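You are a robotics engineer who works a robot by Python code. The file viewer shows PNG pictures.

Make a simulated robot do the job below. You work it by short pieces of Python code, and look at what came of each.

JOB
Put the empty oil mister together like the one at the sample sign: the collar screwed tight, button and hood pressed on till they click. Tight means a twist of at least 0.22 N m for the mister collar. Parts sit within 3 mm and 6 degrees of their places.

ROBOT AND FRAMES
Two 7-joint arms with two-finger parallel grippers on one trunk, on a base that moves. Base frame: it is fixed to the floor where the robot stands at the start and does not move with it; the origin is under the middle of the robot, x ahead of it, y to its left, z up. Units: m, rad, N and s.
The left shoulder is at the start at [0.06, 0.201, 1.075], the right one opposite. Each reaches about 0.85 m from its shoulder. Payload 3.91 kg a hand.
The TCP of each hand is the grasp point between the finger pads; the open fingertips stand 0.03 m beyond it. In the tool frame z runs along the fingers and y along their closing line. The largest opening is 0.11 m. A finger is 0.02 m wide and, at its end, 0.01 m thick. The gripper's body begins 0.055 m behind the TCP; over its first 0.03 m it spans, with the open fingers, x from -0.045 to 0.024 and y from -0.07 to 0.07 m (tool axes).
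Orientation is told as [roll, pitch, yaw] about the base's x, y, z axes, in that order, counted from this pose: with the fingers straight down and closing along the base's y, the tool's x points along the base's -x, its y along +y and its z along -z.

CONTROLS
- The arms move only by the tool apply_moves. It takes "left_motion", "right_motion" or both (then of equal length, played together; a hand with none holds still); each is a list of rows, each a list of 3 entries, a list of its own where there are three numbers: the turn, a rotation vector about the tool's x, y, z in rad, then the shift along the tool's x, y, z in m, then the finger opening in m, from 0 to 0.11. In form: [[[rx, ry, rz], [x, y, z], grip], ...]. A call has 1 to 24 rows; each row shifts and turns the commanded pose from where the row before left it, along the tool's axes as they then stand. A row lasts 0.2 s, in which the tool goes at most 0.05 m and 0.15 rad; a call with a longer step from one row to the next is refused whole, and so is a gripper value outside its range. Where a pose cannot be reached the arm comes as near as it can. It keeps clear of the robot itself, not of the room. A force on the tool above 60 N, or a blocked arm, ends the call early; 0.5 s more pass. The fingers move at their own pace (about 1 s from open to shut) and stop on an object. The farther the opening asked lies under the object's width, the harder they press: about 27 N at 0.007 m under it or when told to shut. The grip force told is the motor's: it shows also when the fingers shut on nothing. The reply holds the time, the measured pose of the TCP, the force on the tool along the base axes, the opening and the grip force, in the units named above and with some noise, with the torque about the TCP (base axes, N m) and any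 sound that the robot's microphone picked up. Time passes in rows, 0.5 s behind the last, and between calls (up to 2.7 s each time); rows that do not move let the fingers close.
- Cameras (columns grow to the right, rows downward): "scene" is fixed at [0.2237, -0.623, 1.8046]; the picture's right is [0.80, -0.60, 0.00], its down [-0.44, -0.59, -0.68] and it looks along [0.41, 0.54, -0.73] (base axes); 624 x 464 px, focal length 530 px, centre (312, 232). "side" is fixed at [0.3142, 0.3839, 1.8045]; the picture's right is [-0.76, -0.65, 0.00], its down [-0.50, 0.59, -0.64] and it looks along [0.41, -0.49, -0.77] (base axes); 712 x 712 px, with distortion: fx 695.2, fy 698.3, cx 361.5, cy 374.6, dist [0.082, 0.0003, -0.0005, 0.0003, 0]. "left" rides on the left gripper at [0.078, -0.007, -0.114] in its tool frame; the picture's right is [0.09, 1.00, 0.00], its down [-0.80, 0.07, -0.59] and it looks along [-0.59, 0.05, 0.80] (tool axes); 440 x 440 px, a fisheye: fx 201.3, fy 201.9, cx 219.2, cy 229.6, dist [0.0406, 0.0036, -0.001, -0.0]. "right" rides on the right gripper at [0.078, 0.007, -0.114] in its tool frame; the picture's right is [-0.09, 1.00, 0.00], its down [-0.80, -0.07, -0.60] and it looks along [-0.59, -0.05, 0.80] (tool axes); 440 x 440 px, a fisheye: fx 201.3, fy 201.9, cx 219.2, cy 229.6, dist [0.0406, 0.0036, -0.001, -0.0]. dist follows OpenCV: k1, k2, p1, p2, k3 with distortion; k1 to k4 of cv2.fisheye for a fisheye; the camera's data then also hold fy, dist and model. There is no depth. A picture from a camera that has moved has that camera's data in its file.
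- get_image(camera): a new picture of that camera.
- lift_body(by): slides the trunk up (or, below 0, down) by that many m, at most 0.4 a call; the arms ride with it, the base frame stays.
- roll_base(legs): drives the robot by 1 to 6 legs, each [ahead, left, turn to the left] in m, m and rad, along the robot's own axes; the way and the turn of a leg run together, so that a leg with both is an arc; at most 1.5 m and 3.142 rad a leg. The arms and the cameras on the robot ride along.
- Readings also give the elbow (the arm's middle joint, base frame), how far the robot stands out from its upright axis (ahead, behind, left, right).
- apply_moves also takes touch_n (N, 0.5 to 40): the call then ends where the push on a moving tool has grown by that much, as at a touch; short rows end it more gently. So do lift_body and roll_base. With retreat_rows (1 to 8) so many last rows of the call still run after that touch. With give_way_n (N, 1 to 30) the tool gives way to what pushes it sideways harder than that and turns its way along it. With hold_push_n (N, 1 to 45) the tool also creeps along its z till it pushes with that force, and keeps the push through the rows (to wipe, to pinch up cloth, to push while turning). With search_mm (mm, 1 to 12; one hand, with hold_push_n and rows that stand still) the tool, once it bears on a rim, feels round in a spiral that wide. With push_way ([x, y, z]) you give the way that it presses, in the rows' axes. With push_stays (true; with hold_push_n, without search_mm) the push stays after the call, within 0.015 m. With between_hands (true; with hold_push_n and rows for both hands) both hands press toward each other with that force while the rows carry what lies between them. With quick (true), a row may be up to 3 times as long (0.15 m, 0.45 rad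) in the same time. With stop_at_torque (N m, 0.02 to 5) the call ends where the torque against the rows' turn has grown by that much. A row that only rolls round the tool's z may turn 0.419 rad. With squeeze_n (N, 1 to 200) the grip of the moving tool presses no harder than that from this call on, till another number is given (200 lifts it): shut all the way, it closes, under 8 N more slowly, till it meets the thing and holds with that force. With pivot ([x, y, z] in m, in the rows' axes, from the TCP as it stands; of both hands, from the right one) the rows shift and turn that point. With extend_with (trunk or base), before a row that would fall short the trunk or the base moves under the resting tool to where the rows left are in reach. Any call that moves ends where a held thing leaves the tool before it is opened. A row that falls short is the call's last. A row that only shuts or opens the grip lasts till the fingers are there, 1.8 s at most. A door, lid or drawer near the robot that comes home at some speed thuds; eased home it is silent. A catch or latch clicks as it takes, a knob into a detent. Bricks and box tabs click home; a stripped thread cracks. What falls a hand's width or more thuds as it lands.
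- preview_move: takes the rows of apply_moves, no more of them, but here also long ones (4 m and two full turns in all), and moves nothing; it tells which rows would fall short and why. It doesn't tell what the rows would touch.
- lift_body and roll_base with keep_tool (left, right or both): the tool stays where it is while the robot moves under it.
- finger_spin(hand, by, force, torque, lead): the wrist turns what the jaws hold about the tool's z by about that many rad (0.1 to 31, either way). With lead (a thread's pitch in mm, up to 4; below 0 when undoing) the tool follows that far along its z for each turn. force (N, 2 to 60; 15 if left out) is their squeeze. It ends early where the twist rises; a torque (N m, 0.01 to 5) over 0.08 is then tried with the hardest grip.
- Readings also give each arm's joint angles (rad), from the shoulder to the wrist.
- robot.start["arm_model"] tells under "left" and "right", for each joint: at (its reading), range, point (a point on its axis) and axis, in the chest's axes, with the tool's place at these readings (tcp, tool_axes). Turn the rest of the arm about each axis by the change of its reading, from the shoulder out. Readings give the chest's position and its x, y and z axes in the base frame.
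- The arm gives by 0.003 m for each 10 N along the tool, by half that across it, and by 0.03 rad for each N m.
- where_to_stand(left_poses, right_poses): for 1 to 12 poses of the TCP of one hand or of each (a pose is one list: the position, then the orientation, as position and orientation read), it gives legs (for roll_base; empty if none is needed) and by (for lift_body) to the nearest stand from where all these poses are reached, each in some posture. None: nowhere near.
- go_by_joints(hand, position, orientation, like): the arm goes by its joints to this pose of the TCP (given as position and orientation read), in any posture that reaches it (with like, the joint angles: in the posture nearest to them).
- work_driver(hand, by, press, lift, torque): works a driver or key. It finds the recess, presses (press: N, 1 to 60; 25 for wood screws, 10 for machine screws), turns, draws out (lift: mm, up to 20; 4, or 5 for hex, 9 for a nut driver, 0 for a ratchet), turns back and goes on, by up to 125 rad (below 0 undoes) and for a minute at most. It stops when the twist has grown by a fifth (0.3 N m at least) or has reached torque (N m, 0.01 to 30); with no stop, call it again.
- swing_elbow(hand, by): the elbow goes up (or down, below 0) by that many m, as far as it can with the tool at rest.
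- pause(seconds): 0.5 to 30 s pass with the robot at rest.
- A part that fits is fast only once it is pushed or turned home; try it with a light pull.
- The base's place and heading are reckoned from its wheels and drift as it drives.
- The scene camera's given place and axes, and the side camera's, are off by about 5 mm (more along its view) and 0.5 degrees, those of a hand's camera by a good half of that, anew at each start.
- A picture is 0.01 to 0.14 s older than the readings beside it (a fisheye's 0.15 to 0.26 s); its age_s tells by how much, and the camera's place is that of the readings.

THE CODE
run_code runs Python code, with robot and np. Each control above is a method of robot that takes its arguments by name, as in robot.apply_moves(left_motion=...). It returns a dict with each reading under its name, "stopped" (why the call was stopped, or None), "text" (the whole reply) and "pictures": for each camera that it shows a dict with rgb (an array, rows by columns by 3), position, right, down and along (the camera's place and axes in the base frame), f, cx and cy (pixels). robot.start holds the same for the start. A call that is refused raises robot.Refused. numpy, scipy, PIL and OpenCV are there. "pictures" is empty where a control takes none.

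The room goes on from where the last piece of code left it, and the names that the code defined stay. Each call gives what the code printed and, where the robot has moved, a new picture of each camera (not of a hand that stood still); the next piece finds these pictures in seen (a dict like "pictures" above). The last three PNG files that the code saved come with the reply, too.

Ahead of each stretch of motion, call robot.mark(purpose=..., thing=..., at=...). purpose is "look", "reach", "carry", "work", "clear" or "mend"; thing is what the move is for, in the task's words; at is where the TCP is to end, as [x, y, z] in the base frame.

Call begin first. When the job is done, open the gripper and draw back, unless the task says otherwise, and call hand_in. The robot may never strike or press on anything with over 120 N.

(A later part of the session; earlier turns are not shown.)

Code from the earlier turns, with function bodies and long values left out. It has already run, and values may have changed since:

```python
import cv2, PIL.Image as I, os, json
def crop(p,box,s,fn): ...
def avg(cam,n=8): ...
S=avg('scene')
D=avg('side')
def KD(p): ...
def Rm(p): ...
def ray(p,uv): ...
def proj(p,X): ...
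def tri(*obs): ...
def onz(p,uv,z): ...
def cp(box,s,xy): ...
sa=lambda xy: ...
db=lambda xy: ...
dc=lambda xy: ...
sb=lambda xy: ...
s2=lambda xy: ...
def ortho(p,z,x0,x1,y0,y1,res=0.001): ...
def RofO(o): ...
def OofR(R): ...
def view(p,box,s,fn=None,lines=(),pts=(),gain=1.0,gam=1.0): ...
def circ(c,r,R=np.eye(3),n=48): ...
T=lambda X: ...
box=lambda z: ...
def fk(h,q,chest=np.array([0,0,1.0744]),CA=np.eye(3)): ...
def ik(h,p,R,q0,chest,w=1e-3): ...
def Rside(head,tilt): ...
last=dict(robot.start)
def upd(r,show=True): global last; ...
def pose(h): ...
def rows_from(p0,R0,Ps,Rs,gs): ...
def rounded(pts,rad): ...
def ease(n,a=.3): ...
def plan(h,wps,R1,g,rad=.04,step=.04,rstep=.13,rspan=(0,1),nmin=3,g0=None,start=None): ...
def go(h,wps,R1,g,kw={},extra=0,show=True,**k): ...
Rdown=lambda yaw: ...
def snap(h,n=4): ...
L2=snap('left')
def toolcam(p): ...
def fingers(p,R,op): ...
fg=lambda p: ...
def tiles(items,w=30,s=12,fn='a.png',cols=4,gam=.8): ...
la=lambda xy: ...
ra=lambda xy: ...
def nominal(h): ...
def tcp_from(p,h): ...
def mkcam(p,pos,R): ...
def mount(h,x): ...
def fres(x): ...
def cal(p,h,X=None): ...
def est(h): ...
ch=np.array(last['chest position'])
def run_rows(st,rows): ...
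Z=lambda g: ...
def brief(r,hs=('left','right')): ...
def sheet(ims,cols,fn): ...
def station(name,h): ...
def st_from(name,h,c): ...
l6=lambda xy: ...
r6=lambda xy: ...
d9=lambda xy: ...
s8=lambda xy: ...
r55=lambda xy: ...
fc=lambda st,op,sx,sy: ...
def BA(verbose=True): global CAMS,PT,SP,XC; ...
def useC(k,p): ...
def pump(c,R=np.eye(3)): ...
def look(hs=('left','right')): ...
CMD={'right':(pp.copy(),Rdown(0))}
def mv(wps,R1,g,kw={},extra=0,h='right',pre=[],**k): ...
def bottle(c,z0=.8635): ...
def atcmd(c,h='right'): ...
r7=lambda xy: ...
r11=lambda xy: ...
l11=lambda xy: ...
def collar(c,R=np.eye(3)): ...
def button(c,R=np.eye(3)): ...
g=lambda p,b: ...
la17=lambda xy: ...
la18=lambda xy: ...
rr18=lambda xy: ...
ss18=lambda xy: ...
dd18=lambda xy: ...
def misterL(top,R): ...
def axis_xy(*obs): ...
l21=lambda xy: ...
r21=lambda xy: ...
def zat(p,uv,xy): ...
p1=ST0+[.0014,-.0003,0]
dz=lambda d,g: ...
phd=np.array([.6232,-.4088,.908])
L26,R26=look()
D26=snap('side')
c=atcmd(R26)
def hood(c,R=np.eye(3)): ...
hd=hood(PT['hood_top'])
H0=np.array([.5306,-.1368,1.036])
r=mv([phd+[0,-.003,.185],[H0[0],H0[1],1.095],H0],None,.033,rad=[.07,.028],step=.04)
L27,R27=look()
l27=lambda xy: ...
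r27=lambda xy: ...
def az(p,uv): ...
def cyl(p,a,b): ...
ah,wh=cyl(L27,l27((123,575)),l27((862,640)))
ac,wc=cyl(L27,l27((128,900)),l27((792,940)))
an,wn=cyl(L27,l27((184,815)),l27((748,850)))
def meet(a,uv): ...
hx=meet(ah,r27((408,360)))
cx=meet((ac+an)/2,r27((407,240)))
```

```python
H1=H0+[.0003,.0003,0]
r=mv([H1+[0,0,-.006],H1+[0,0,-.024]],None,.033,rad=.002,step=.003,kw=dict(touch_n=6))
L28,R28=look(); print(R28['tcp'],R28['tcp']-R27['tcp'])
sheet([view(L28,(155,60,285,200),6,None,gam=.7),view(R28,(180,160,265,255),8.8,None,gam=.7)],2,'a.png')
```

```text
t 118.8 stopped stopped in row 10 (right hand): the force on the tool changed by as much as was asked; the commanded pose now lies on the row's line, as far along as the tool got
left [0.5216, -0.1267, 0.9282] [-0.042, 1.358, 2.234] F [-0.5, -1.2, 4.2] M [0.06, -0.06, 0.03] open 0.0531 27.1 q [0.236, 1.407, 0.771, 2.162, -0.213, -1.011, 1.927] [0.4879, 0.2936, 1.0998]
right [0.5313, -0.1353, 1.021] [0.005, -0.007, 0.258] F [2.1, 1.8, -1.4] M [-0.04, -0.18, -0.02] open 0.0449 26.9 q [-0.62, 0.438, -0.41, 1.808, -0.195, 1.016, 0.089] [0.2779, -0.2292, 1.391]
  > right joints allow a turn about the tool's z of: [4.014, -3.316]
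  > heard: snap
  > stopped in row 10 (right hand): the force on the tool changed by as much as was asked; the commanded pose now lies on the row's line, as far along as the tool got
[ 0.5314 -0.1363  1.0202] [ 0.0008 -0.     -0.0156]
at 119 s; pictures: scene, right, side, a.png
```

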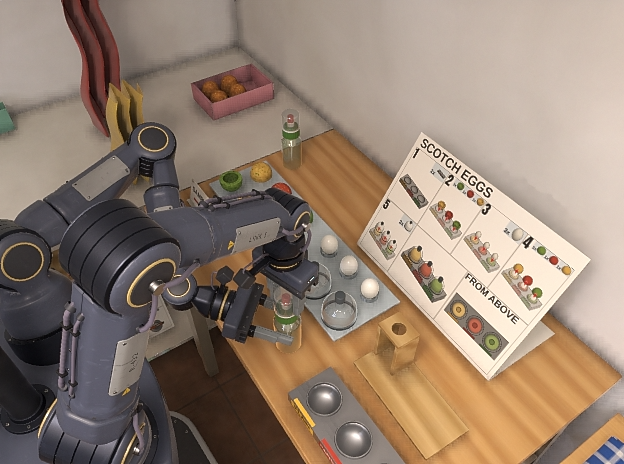

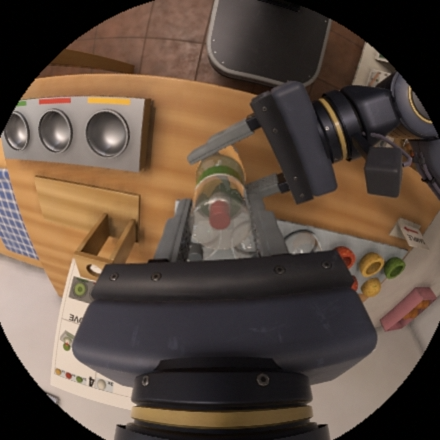

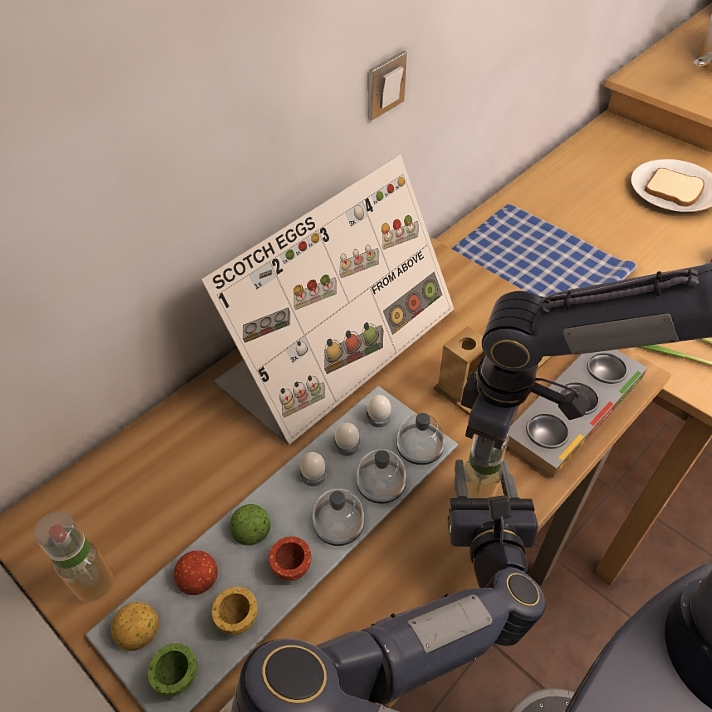

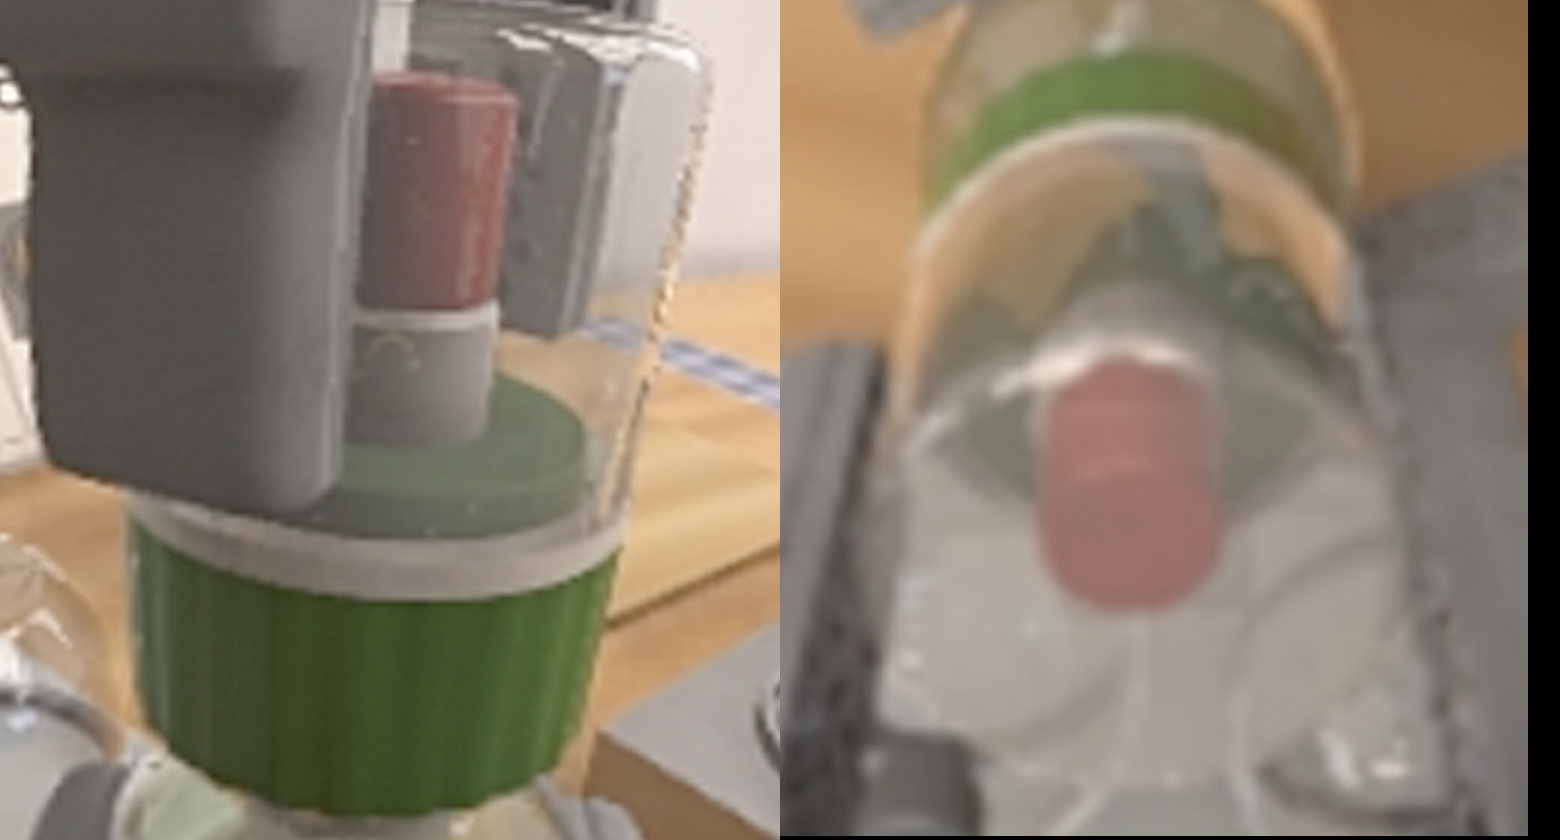

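```python
robot.mark(purpose='work',thing='mister hood',at=[.531,-.136,1.021])
r=upd(robot.apply_moves(right_motion=[dz(-.0012,.033),Z(.033),Z(.033),Z(.033)]),False); brief(r)
L29,R29=look(); print(R29['tcp'])
sheet([view(p,(155,60,285,200),5,None,gam=.7) for p in(L28,L29)],2,'a.png')
```

```text
t 119.7 stopped None
left [0.522, -0.1279, 0.9275] [-0.053, 1.357, 2.22] F [-1.4, -2.2, 3.6] M [0.14, -0.17, 0.02] open 0.0531 26.9 q [0.232, 1.407, 0.77, 2.162, -0.211, -1.012, 1.925] [0.4841, 0.292, 1.0989]
right [0.5309, -0.1358, 1.0211] [0.008, -0.006, 0.258] F [2.3, 2.5, -3.9] M [0.04, -0.19, -0.03] open 0.0449 26.7 q [-0.62, 0.435, -0.41, 1.812, -0.195, 1.012, 0.087] [0.2757, -0.2265, 1.3873]
  > right joints allow a turn about the tool's z of: [4.014, -3.316]
[ 0.5311 -0.1366  1.0212]
at 120 s; pictures: scene, side, a.png
```

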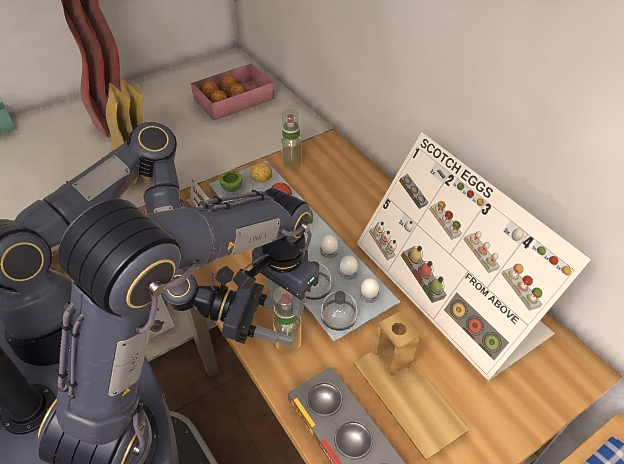

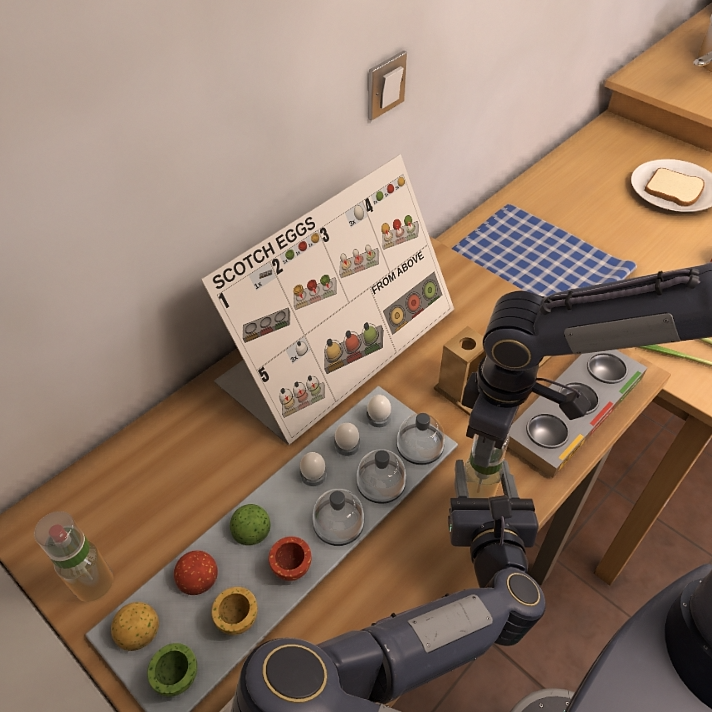

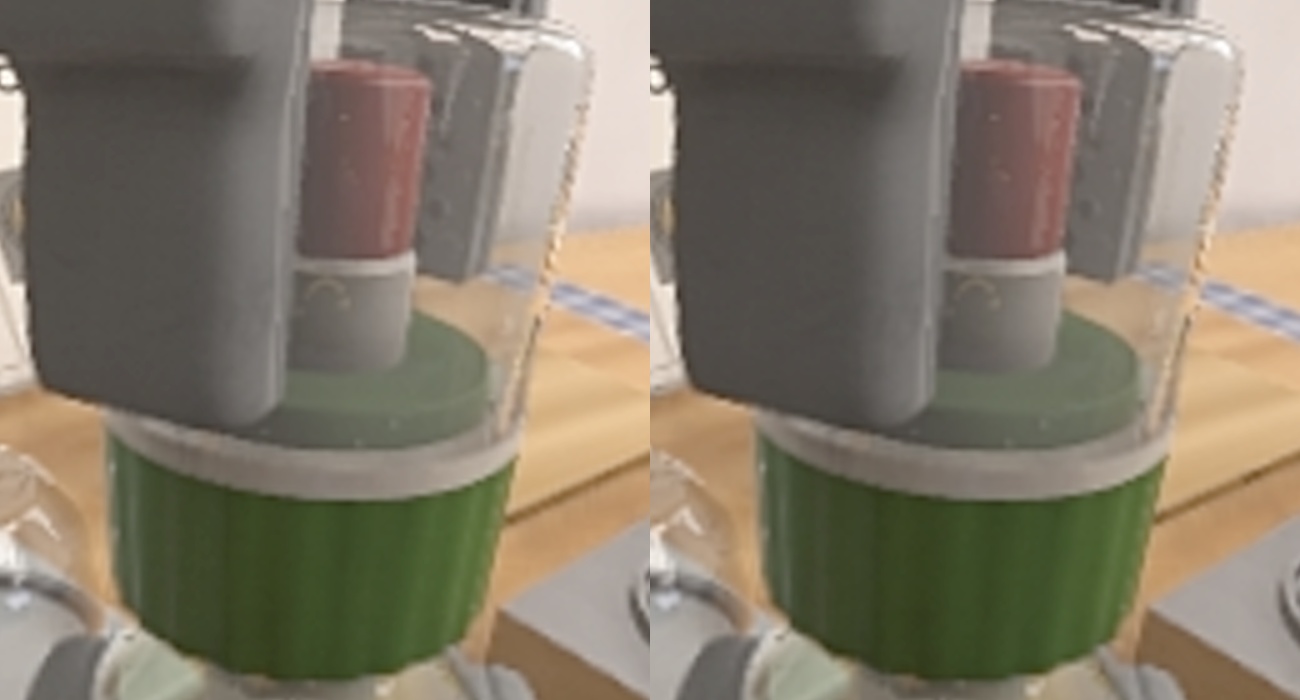

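```python
sL=est('left'); sR=est('right')
pL=sL[0]-.075*sL[1][:,2]+[0,0,.015]; pR=np.array([.50,-.20,1.14])
q=np.array(last['left_joint angles'])
for s in np.linspace(0,1,6): q,e=ik('left',sL[0]+(pL-sL[0])*s,sL[1],q,ch)
el=fk('left',q,ch)[2][3]; print(q,el); assert el[1]<.385
robot.mark(purpose='clear',thing='oil mister',at=pR.tolist())
r=upd(robot.apply_moves(right_motion=[Z(.07)]),False); brief(r,['right'])
r=upd(robot.apply_moves(left_motion=[Z(.085)]),False); brief(r,['left'])
assert r['right_opening']>.065 and r['left_opening']>.08
rr=plan('right',[sR[0]+[0,0,.095],pR],None,.07,rad=.035,step=.03,start=sR)
rl=plan('left',[pL],None,.085,nmin=len(rr),start=sL)
r=upd(robot.apply_moves(left_motion=rl,right_motion=rr),False); brief(r)
L30,R30=look(); S30=snap('scene'); D30=snap('side')
sheet([view(L30,(165,85,275,255),5,None,gam=.8),view(L2,(30,150,120,250),8.5,None,gam=.8)],2,'a.png')
I.fromarray(np.hstack([np.clip(np.abs(D30['rgb'].astype(int)-D['rgb'])*3,0,255).astype(np.uint8)[248:],np.clip(np.abs(S30['rgb'].astype(int)-S['rgb'])*3,0,255).astype(np.uint8)])).save('c.png')
```

```text
[ 0.346   1.2866  0.7843  2.4179 -0.2079 -1.1023  1.9168] [0.468  0.3385 1.1263]
t 121.5 stopped None
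right [0.5294, -0.1356, 1.0217] [0.005, -0.007, 0.259] F [-0.7, -0.2, 0.3] M [0.0, -0.01, -0.03] open 0.07 0.0 q [-0.62, 0.435, -0.412, 1.812, -0.195, 1.014, 0.089] [0.2757, -0.2265, 1.3873]
  > right joints allow a turn about the tool's z of: [4.014, -3.316]
t 122.6 stopped None
left [0.5227, -0.1266, 0.9274] [-0.02, 1.357, 2.254] F [-0.2, 0.4, 0.3] M [0.02, 0.01, 0.02] open 0.0853 0.0 q [0.237, 1.407, 0.773, 2.161, -0.213, -1.005, 1.93] [0.4873, 0.2927, 1.0955]
  > left joints allow a turn about the tool's z of: [5.061, -2.094]
t 124.4 stopped None
left [0.4747, -0.0701, 0.9579] [-0.022, 1.357, 2.254] F [-0.1, 0.2, -0.2] M [0.0, -0.02, 0.02] open 0.0853 0.0 q [0.358, 1.285, 0.798, 2.424, -0.202, -1.1, 1.911] [0.4643, 0.3416, 1.1267]
right [0.4994, -0.1983, 1.1395] [0.001, 0.0, 0.259] F [-0.1, 0.0, 0.2] M [-0.01, -0.02, 0.01] open 0.07 0.1 q [-0.649, 0.154, -0.424, 1.686, -0.281, 1.401, 0.028] [0.204, -0.2853, 1.3977]
  > left joints allow a turn about the tool's z of: [5.934, -2.094]
  > right joints allow a turn about the tool's z of: [4.189, -2.967]
at 124 s; pictures: scene, right, left, side, a.png, c.png
```

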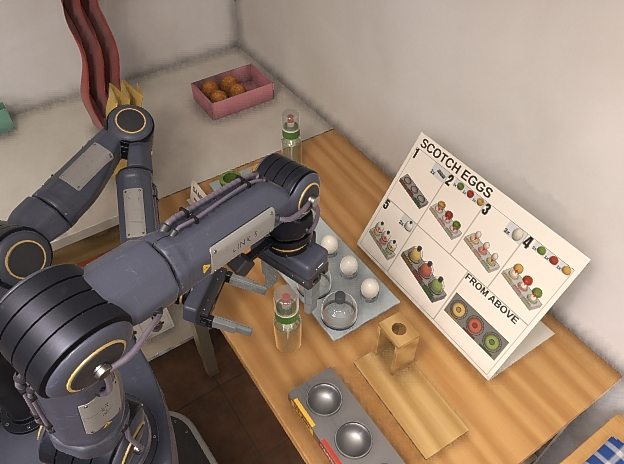

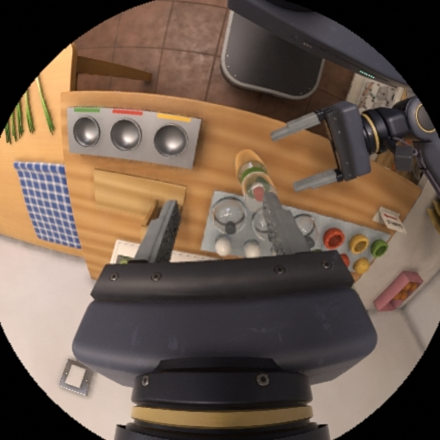

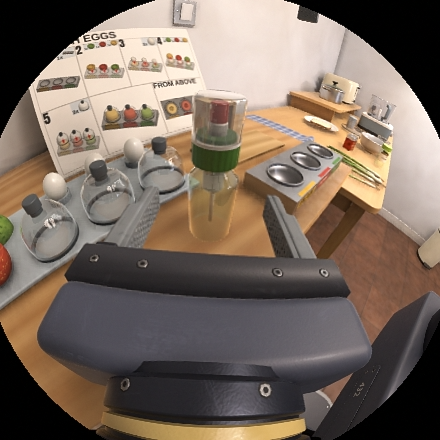

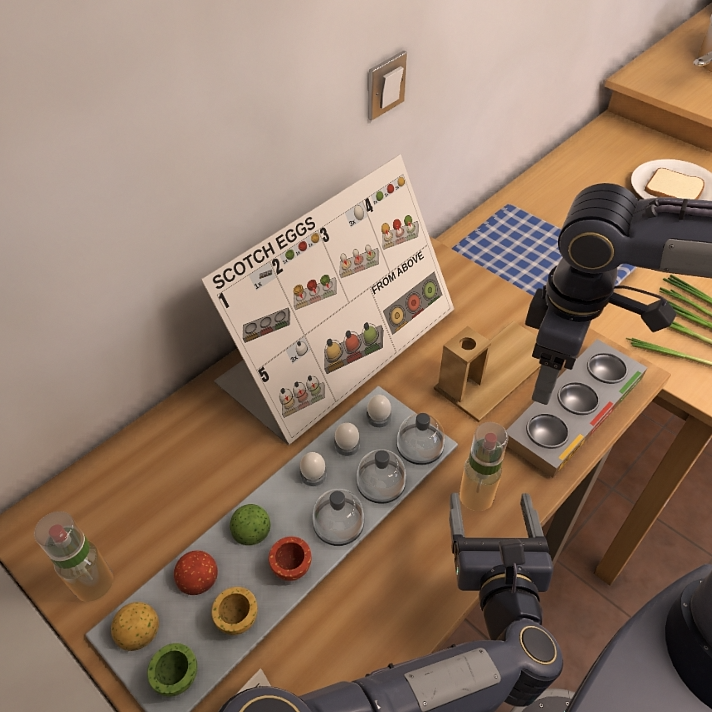

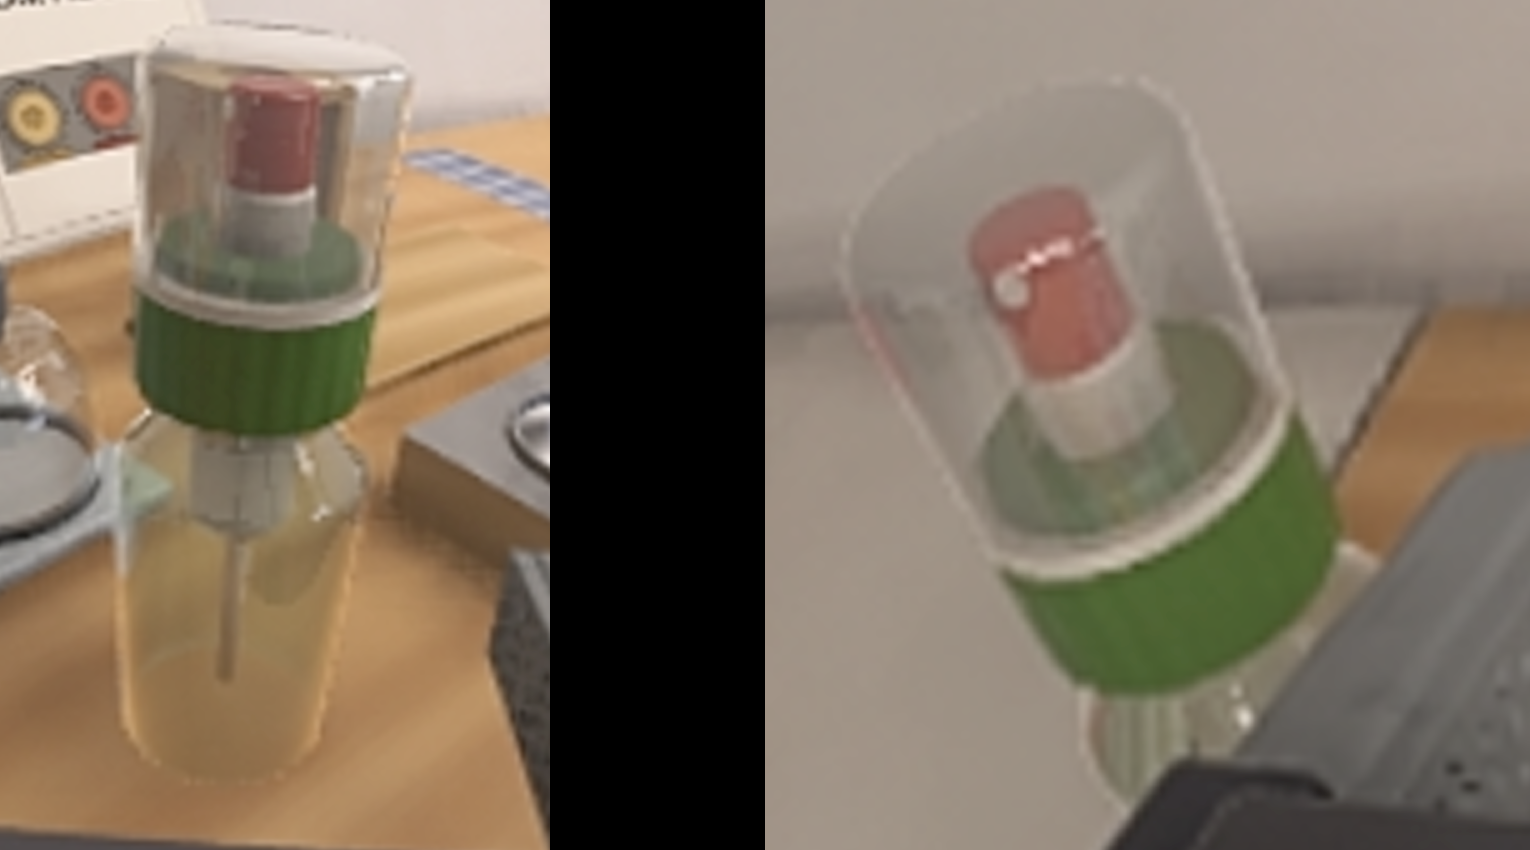

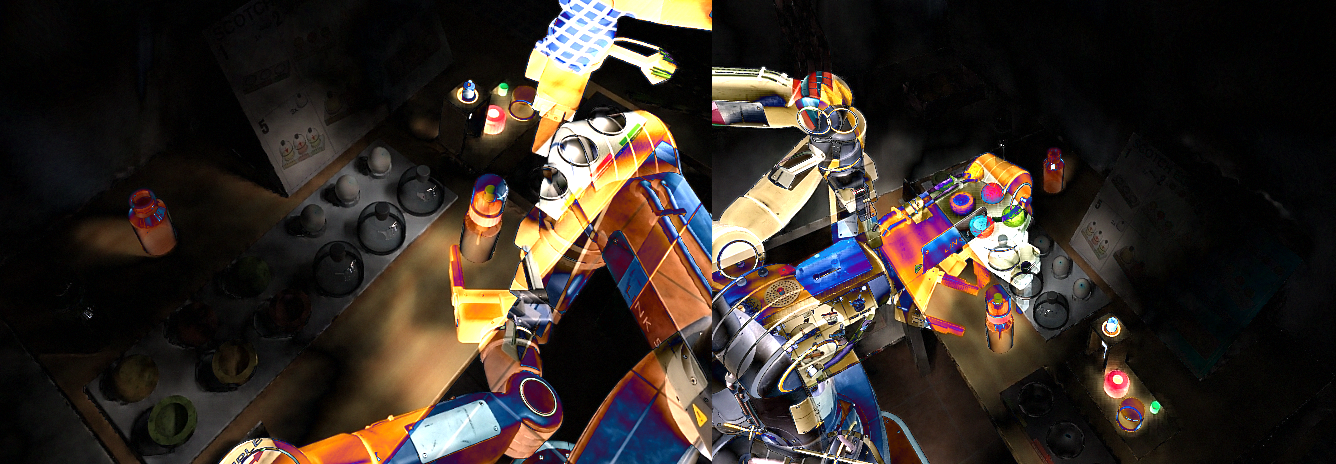

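```python
l30=lambda xy:cp((165,85),5,xy)
cS,cD=useC('S',S30),useC('D',D30)
X,e=tri((L30,l30((276,86))),(cS,(286.6,296.2)),(cD,(491,437))); print('button top',X,e,'sample',PT['sample_btn'])
mod=lambda c,dz=0:[circ([c[0],c[1],z+dz],r) for z,r in[(1.0205,.0225),(1.015,.008),(.998,.009),(.9865,.0186),(.979,.0226),(.957,.0226),(.864,.0266)]]
sheet([view(L30,(165,85,275,255),5,None,mod(X),gam=.8),view(cS,(263,280,312,357),11,None,mod(X)),view(useC('L2',L2),(30,150,120,250),6.1,None,mod(PT['sample_btn']),gam=.8)],3,'a.png')
```

```text
button top [ 0.531  -0.1378  1.0146] [np.float64(0.0003255678155283192), np.float64(0.0010809593966062193), np.float64(0.001314334209589007)] sample [0.8609 0.3196 1.0151]
at 124 s; pictures: a.png
```

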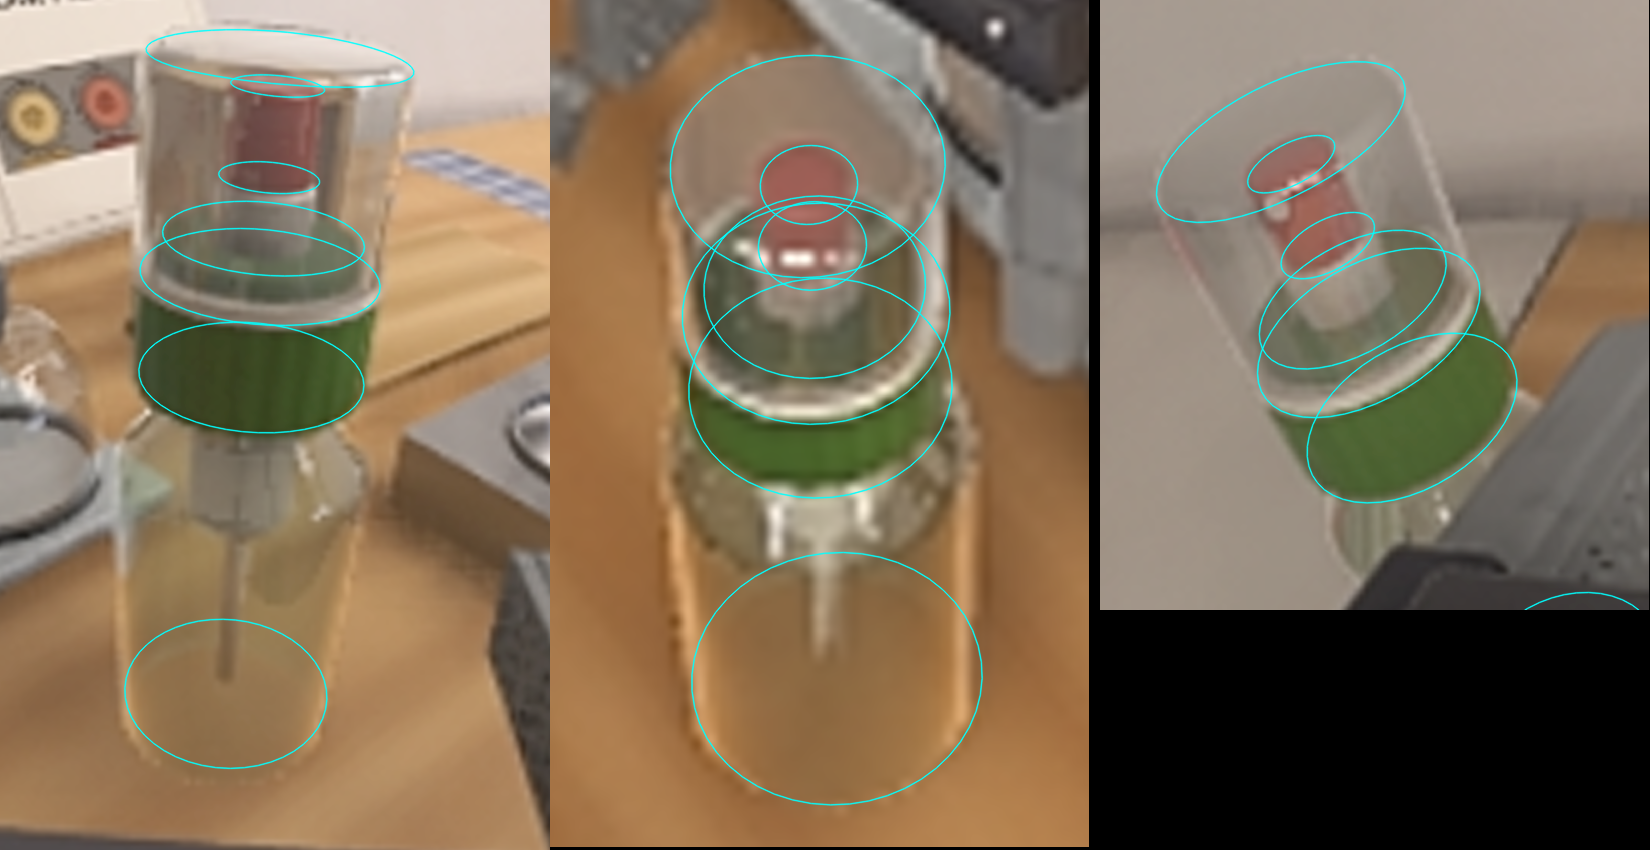

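Request:
hand_in()

```text
Handed in.
```

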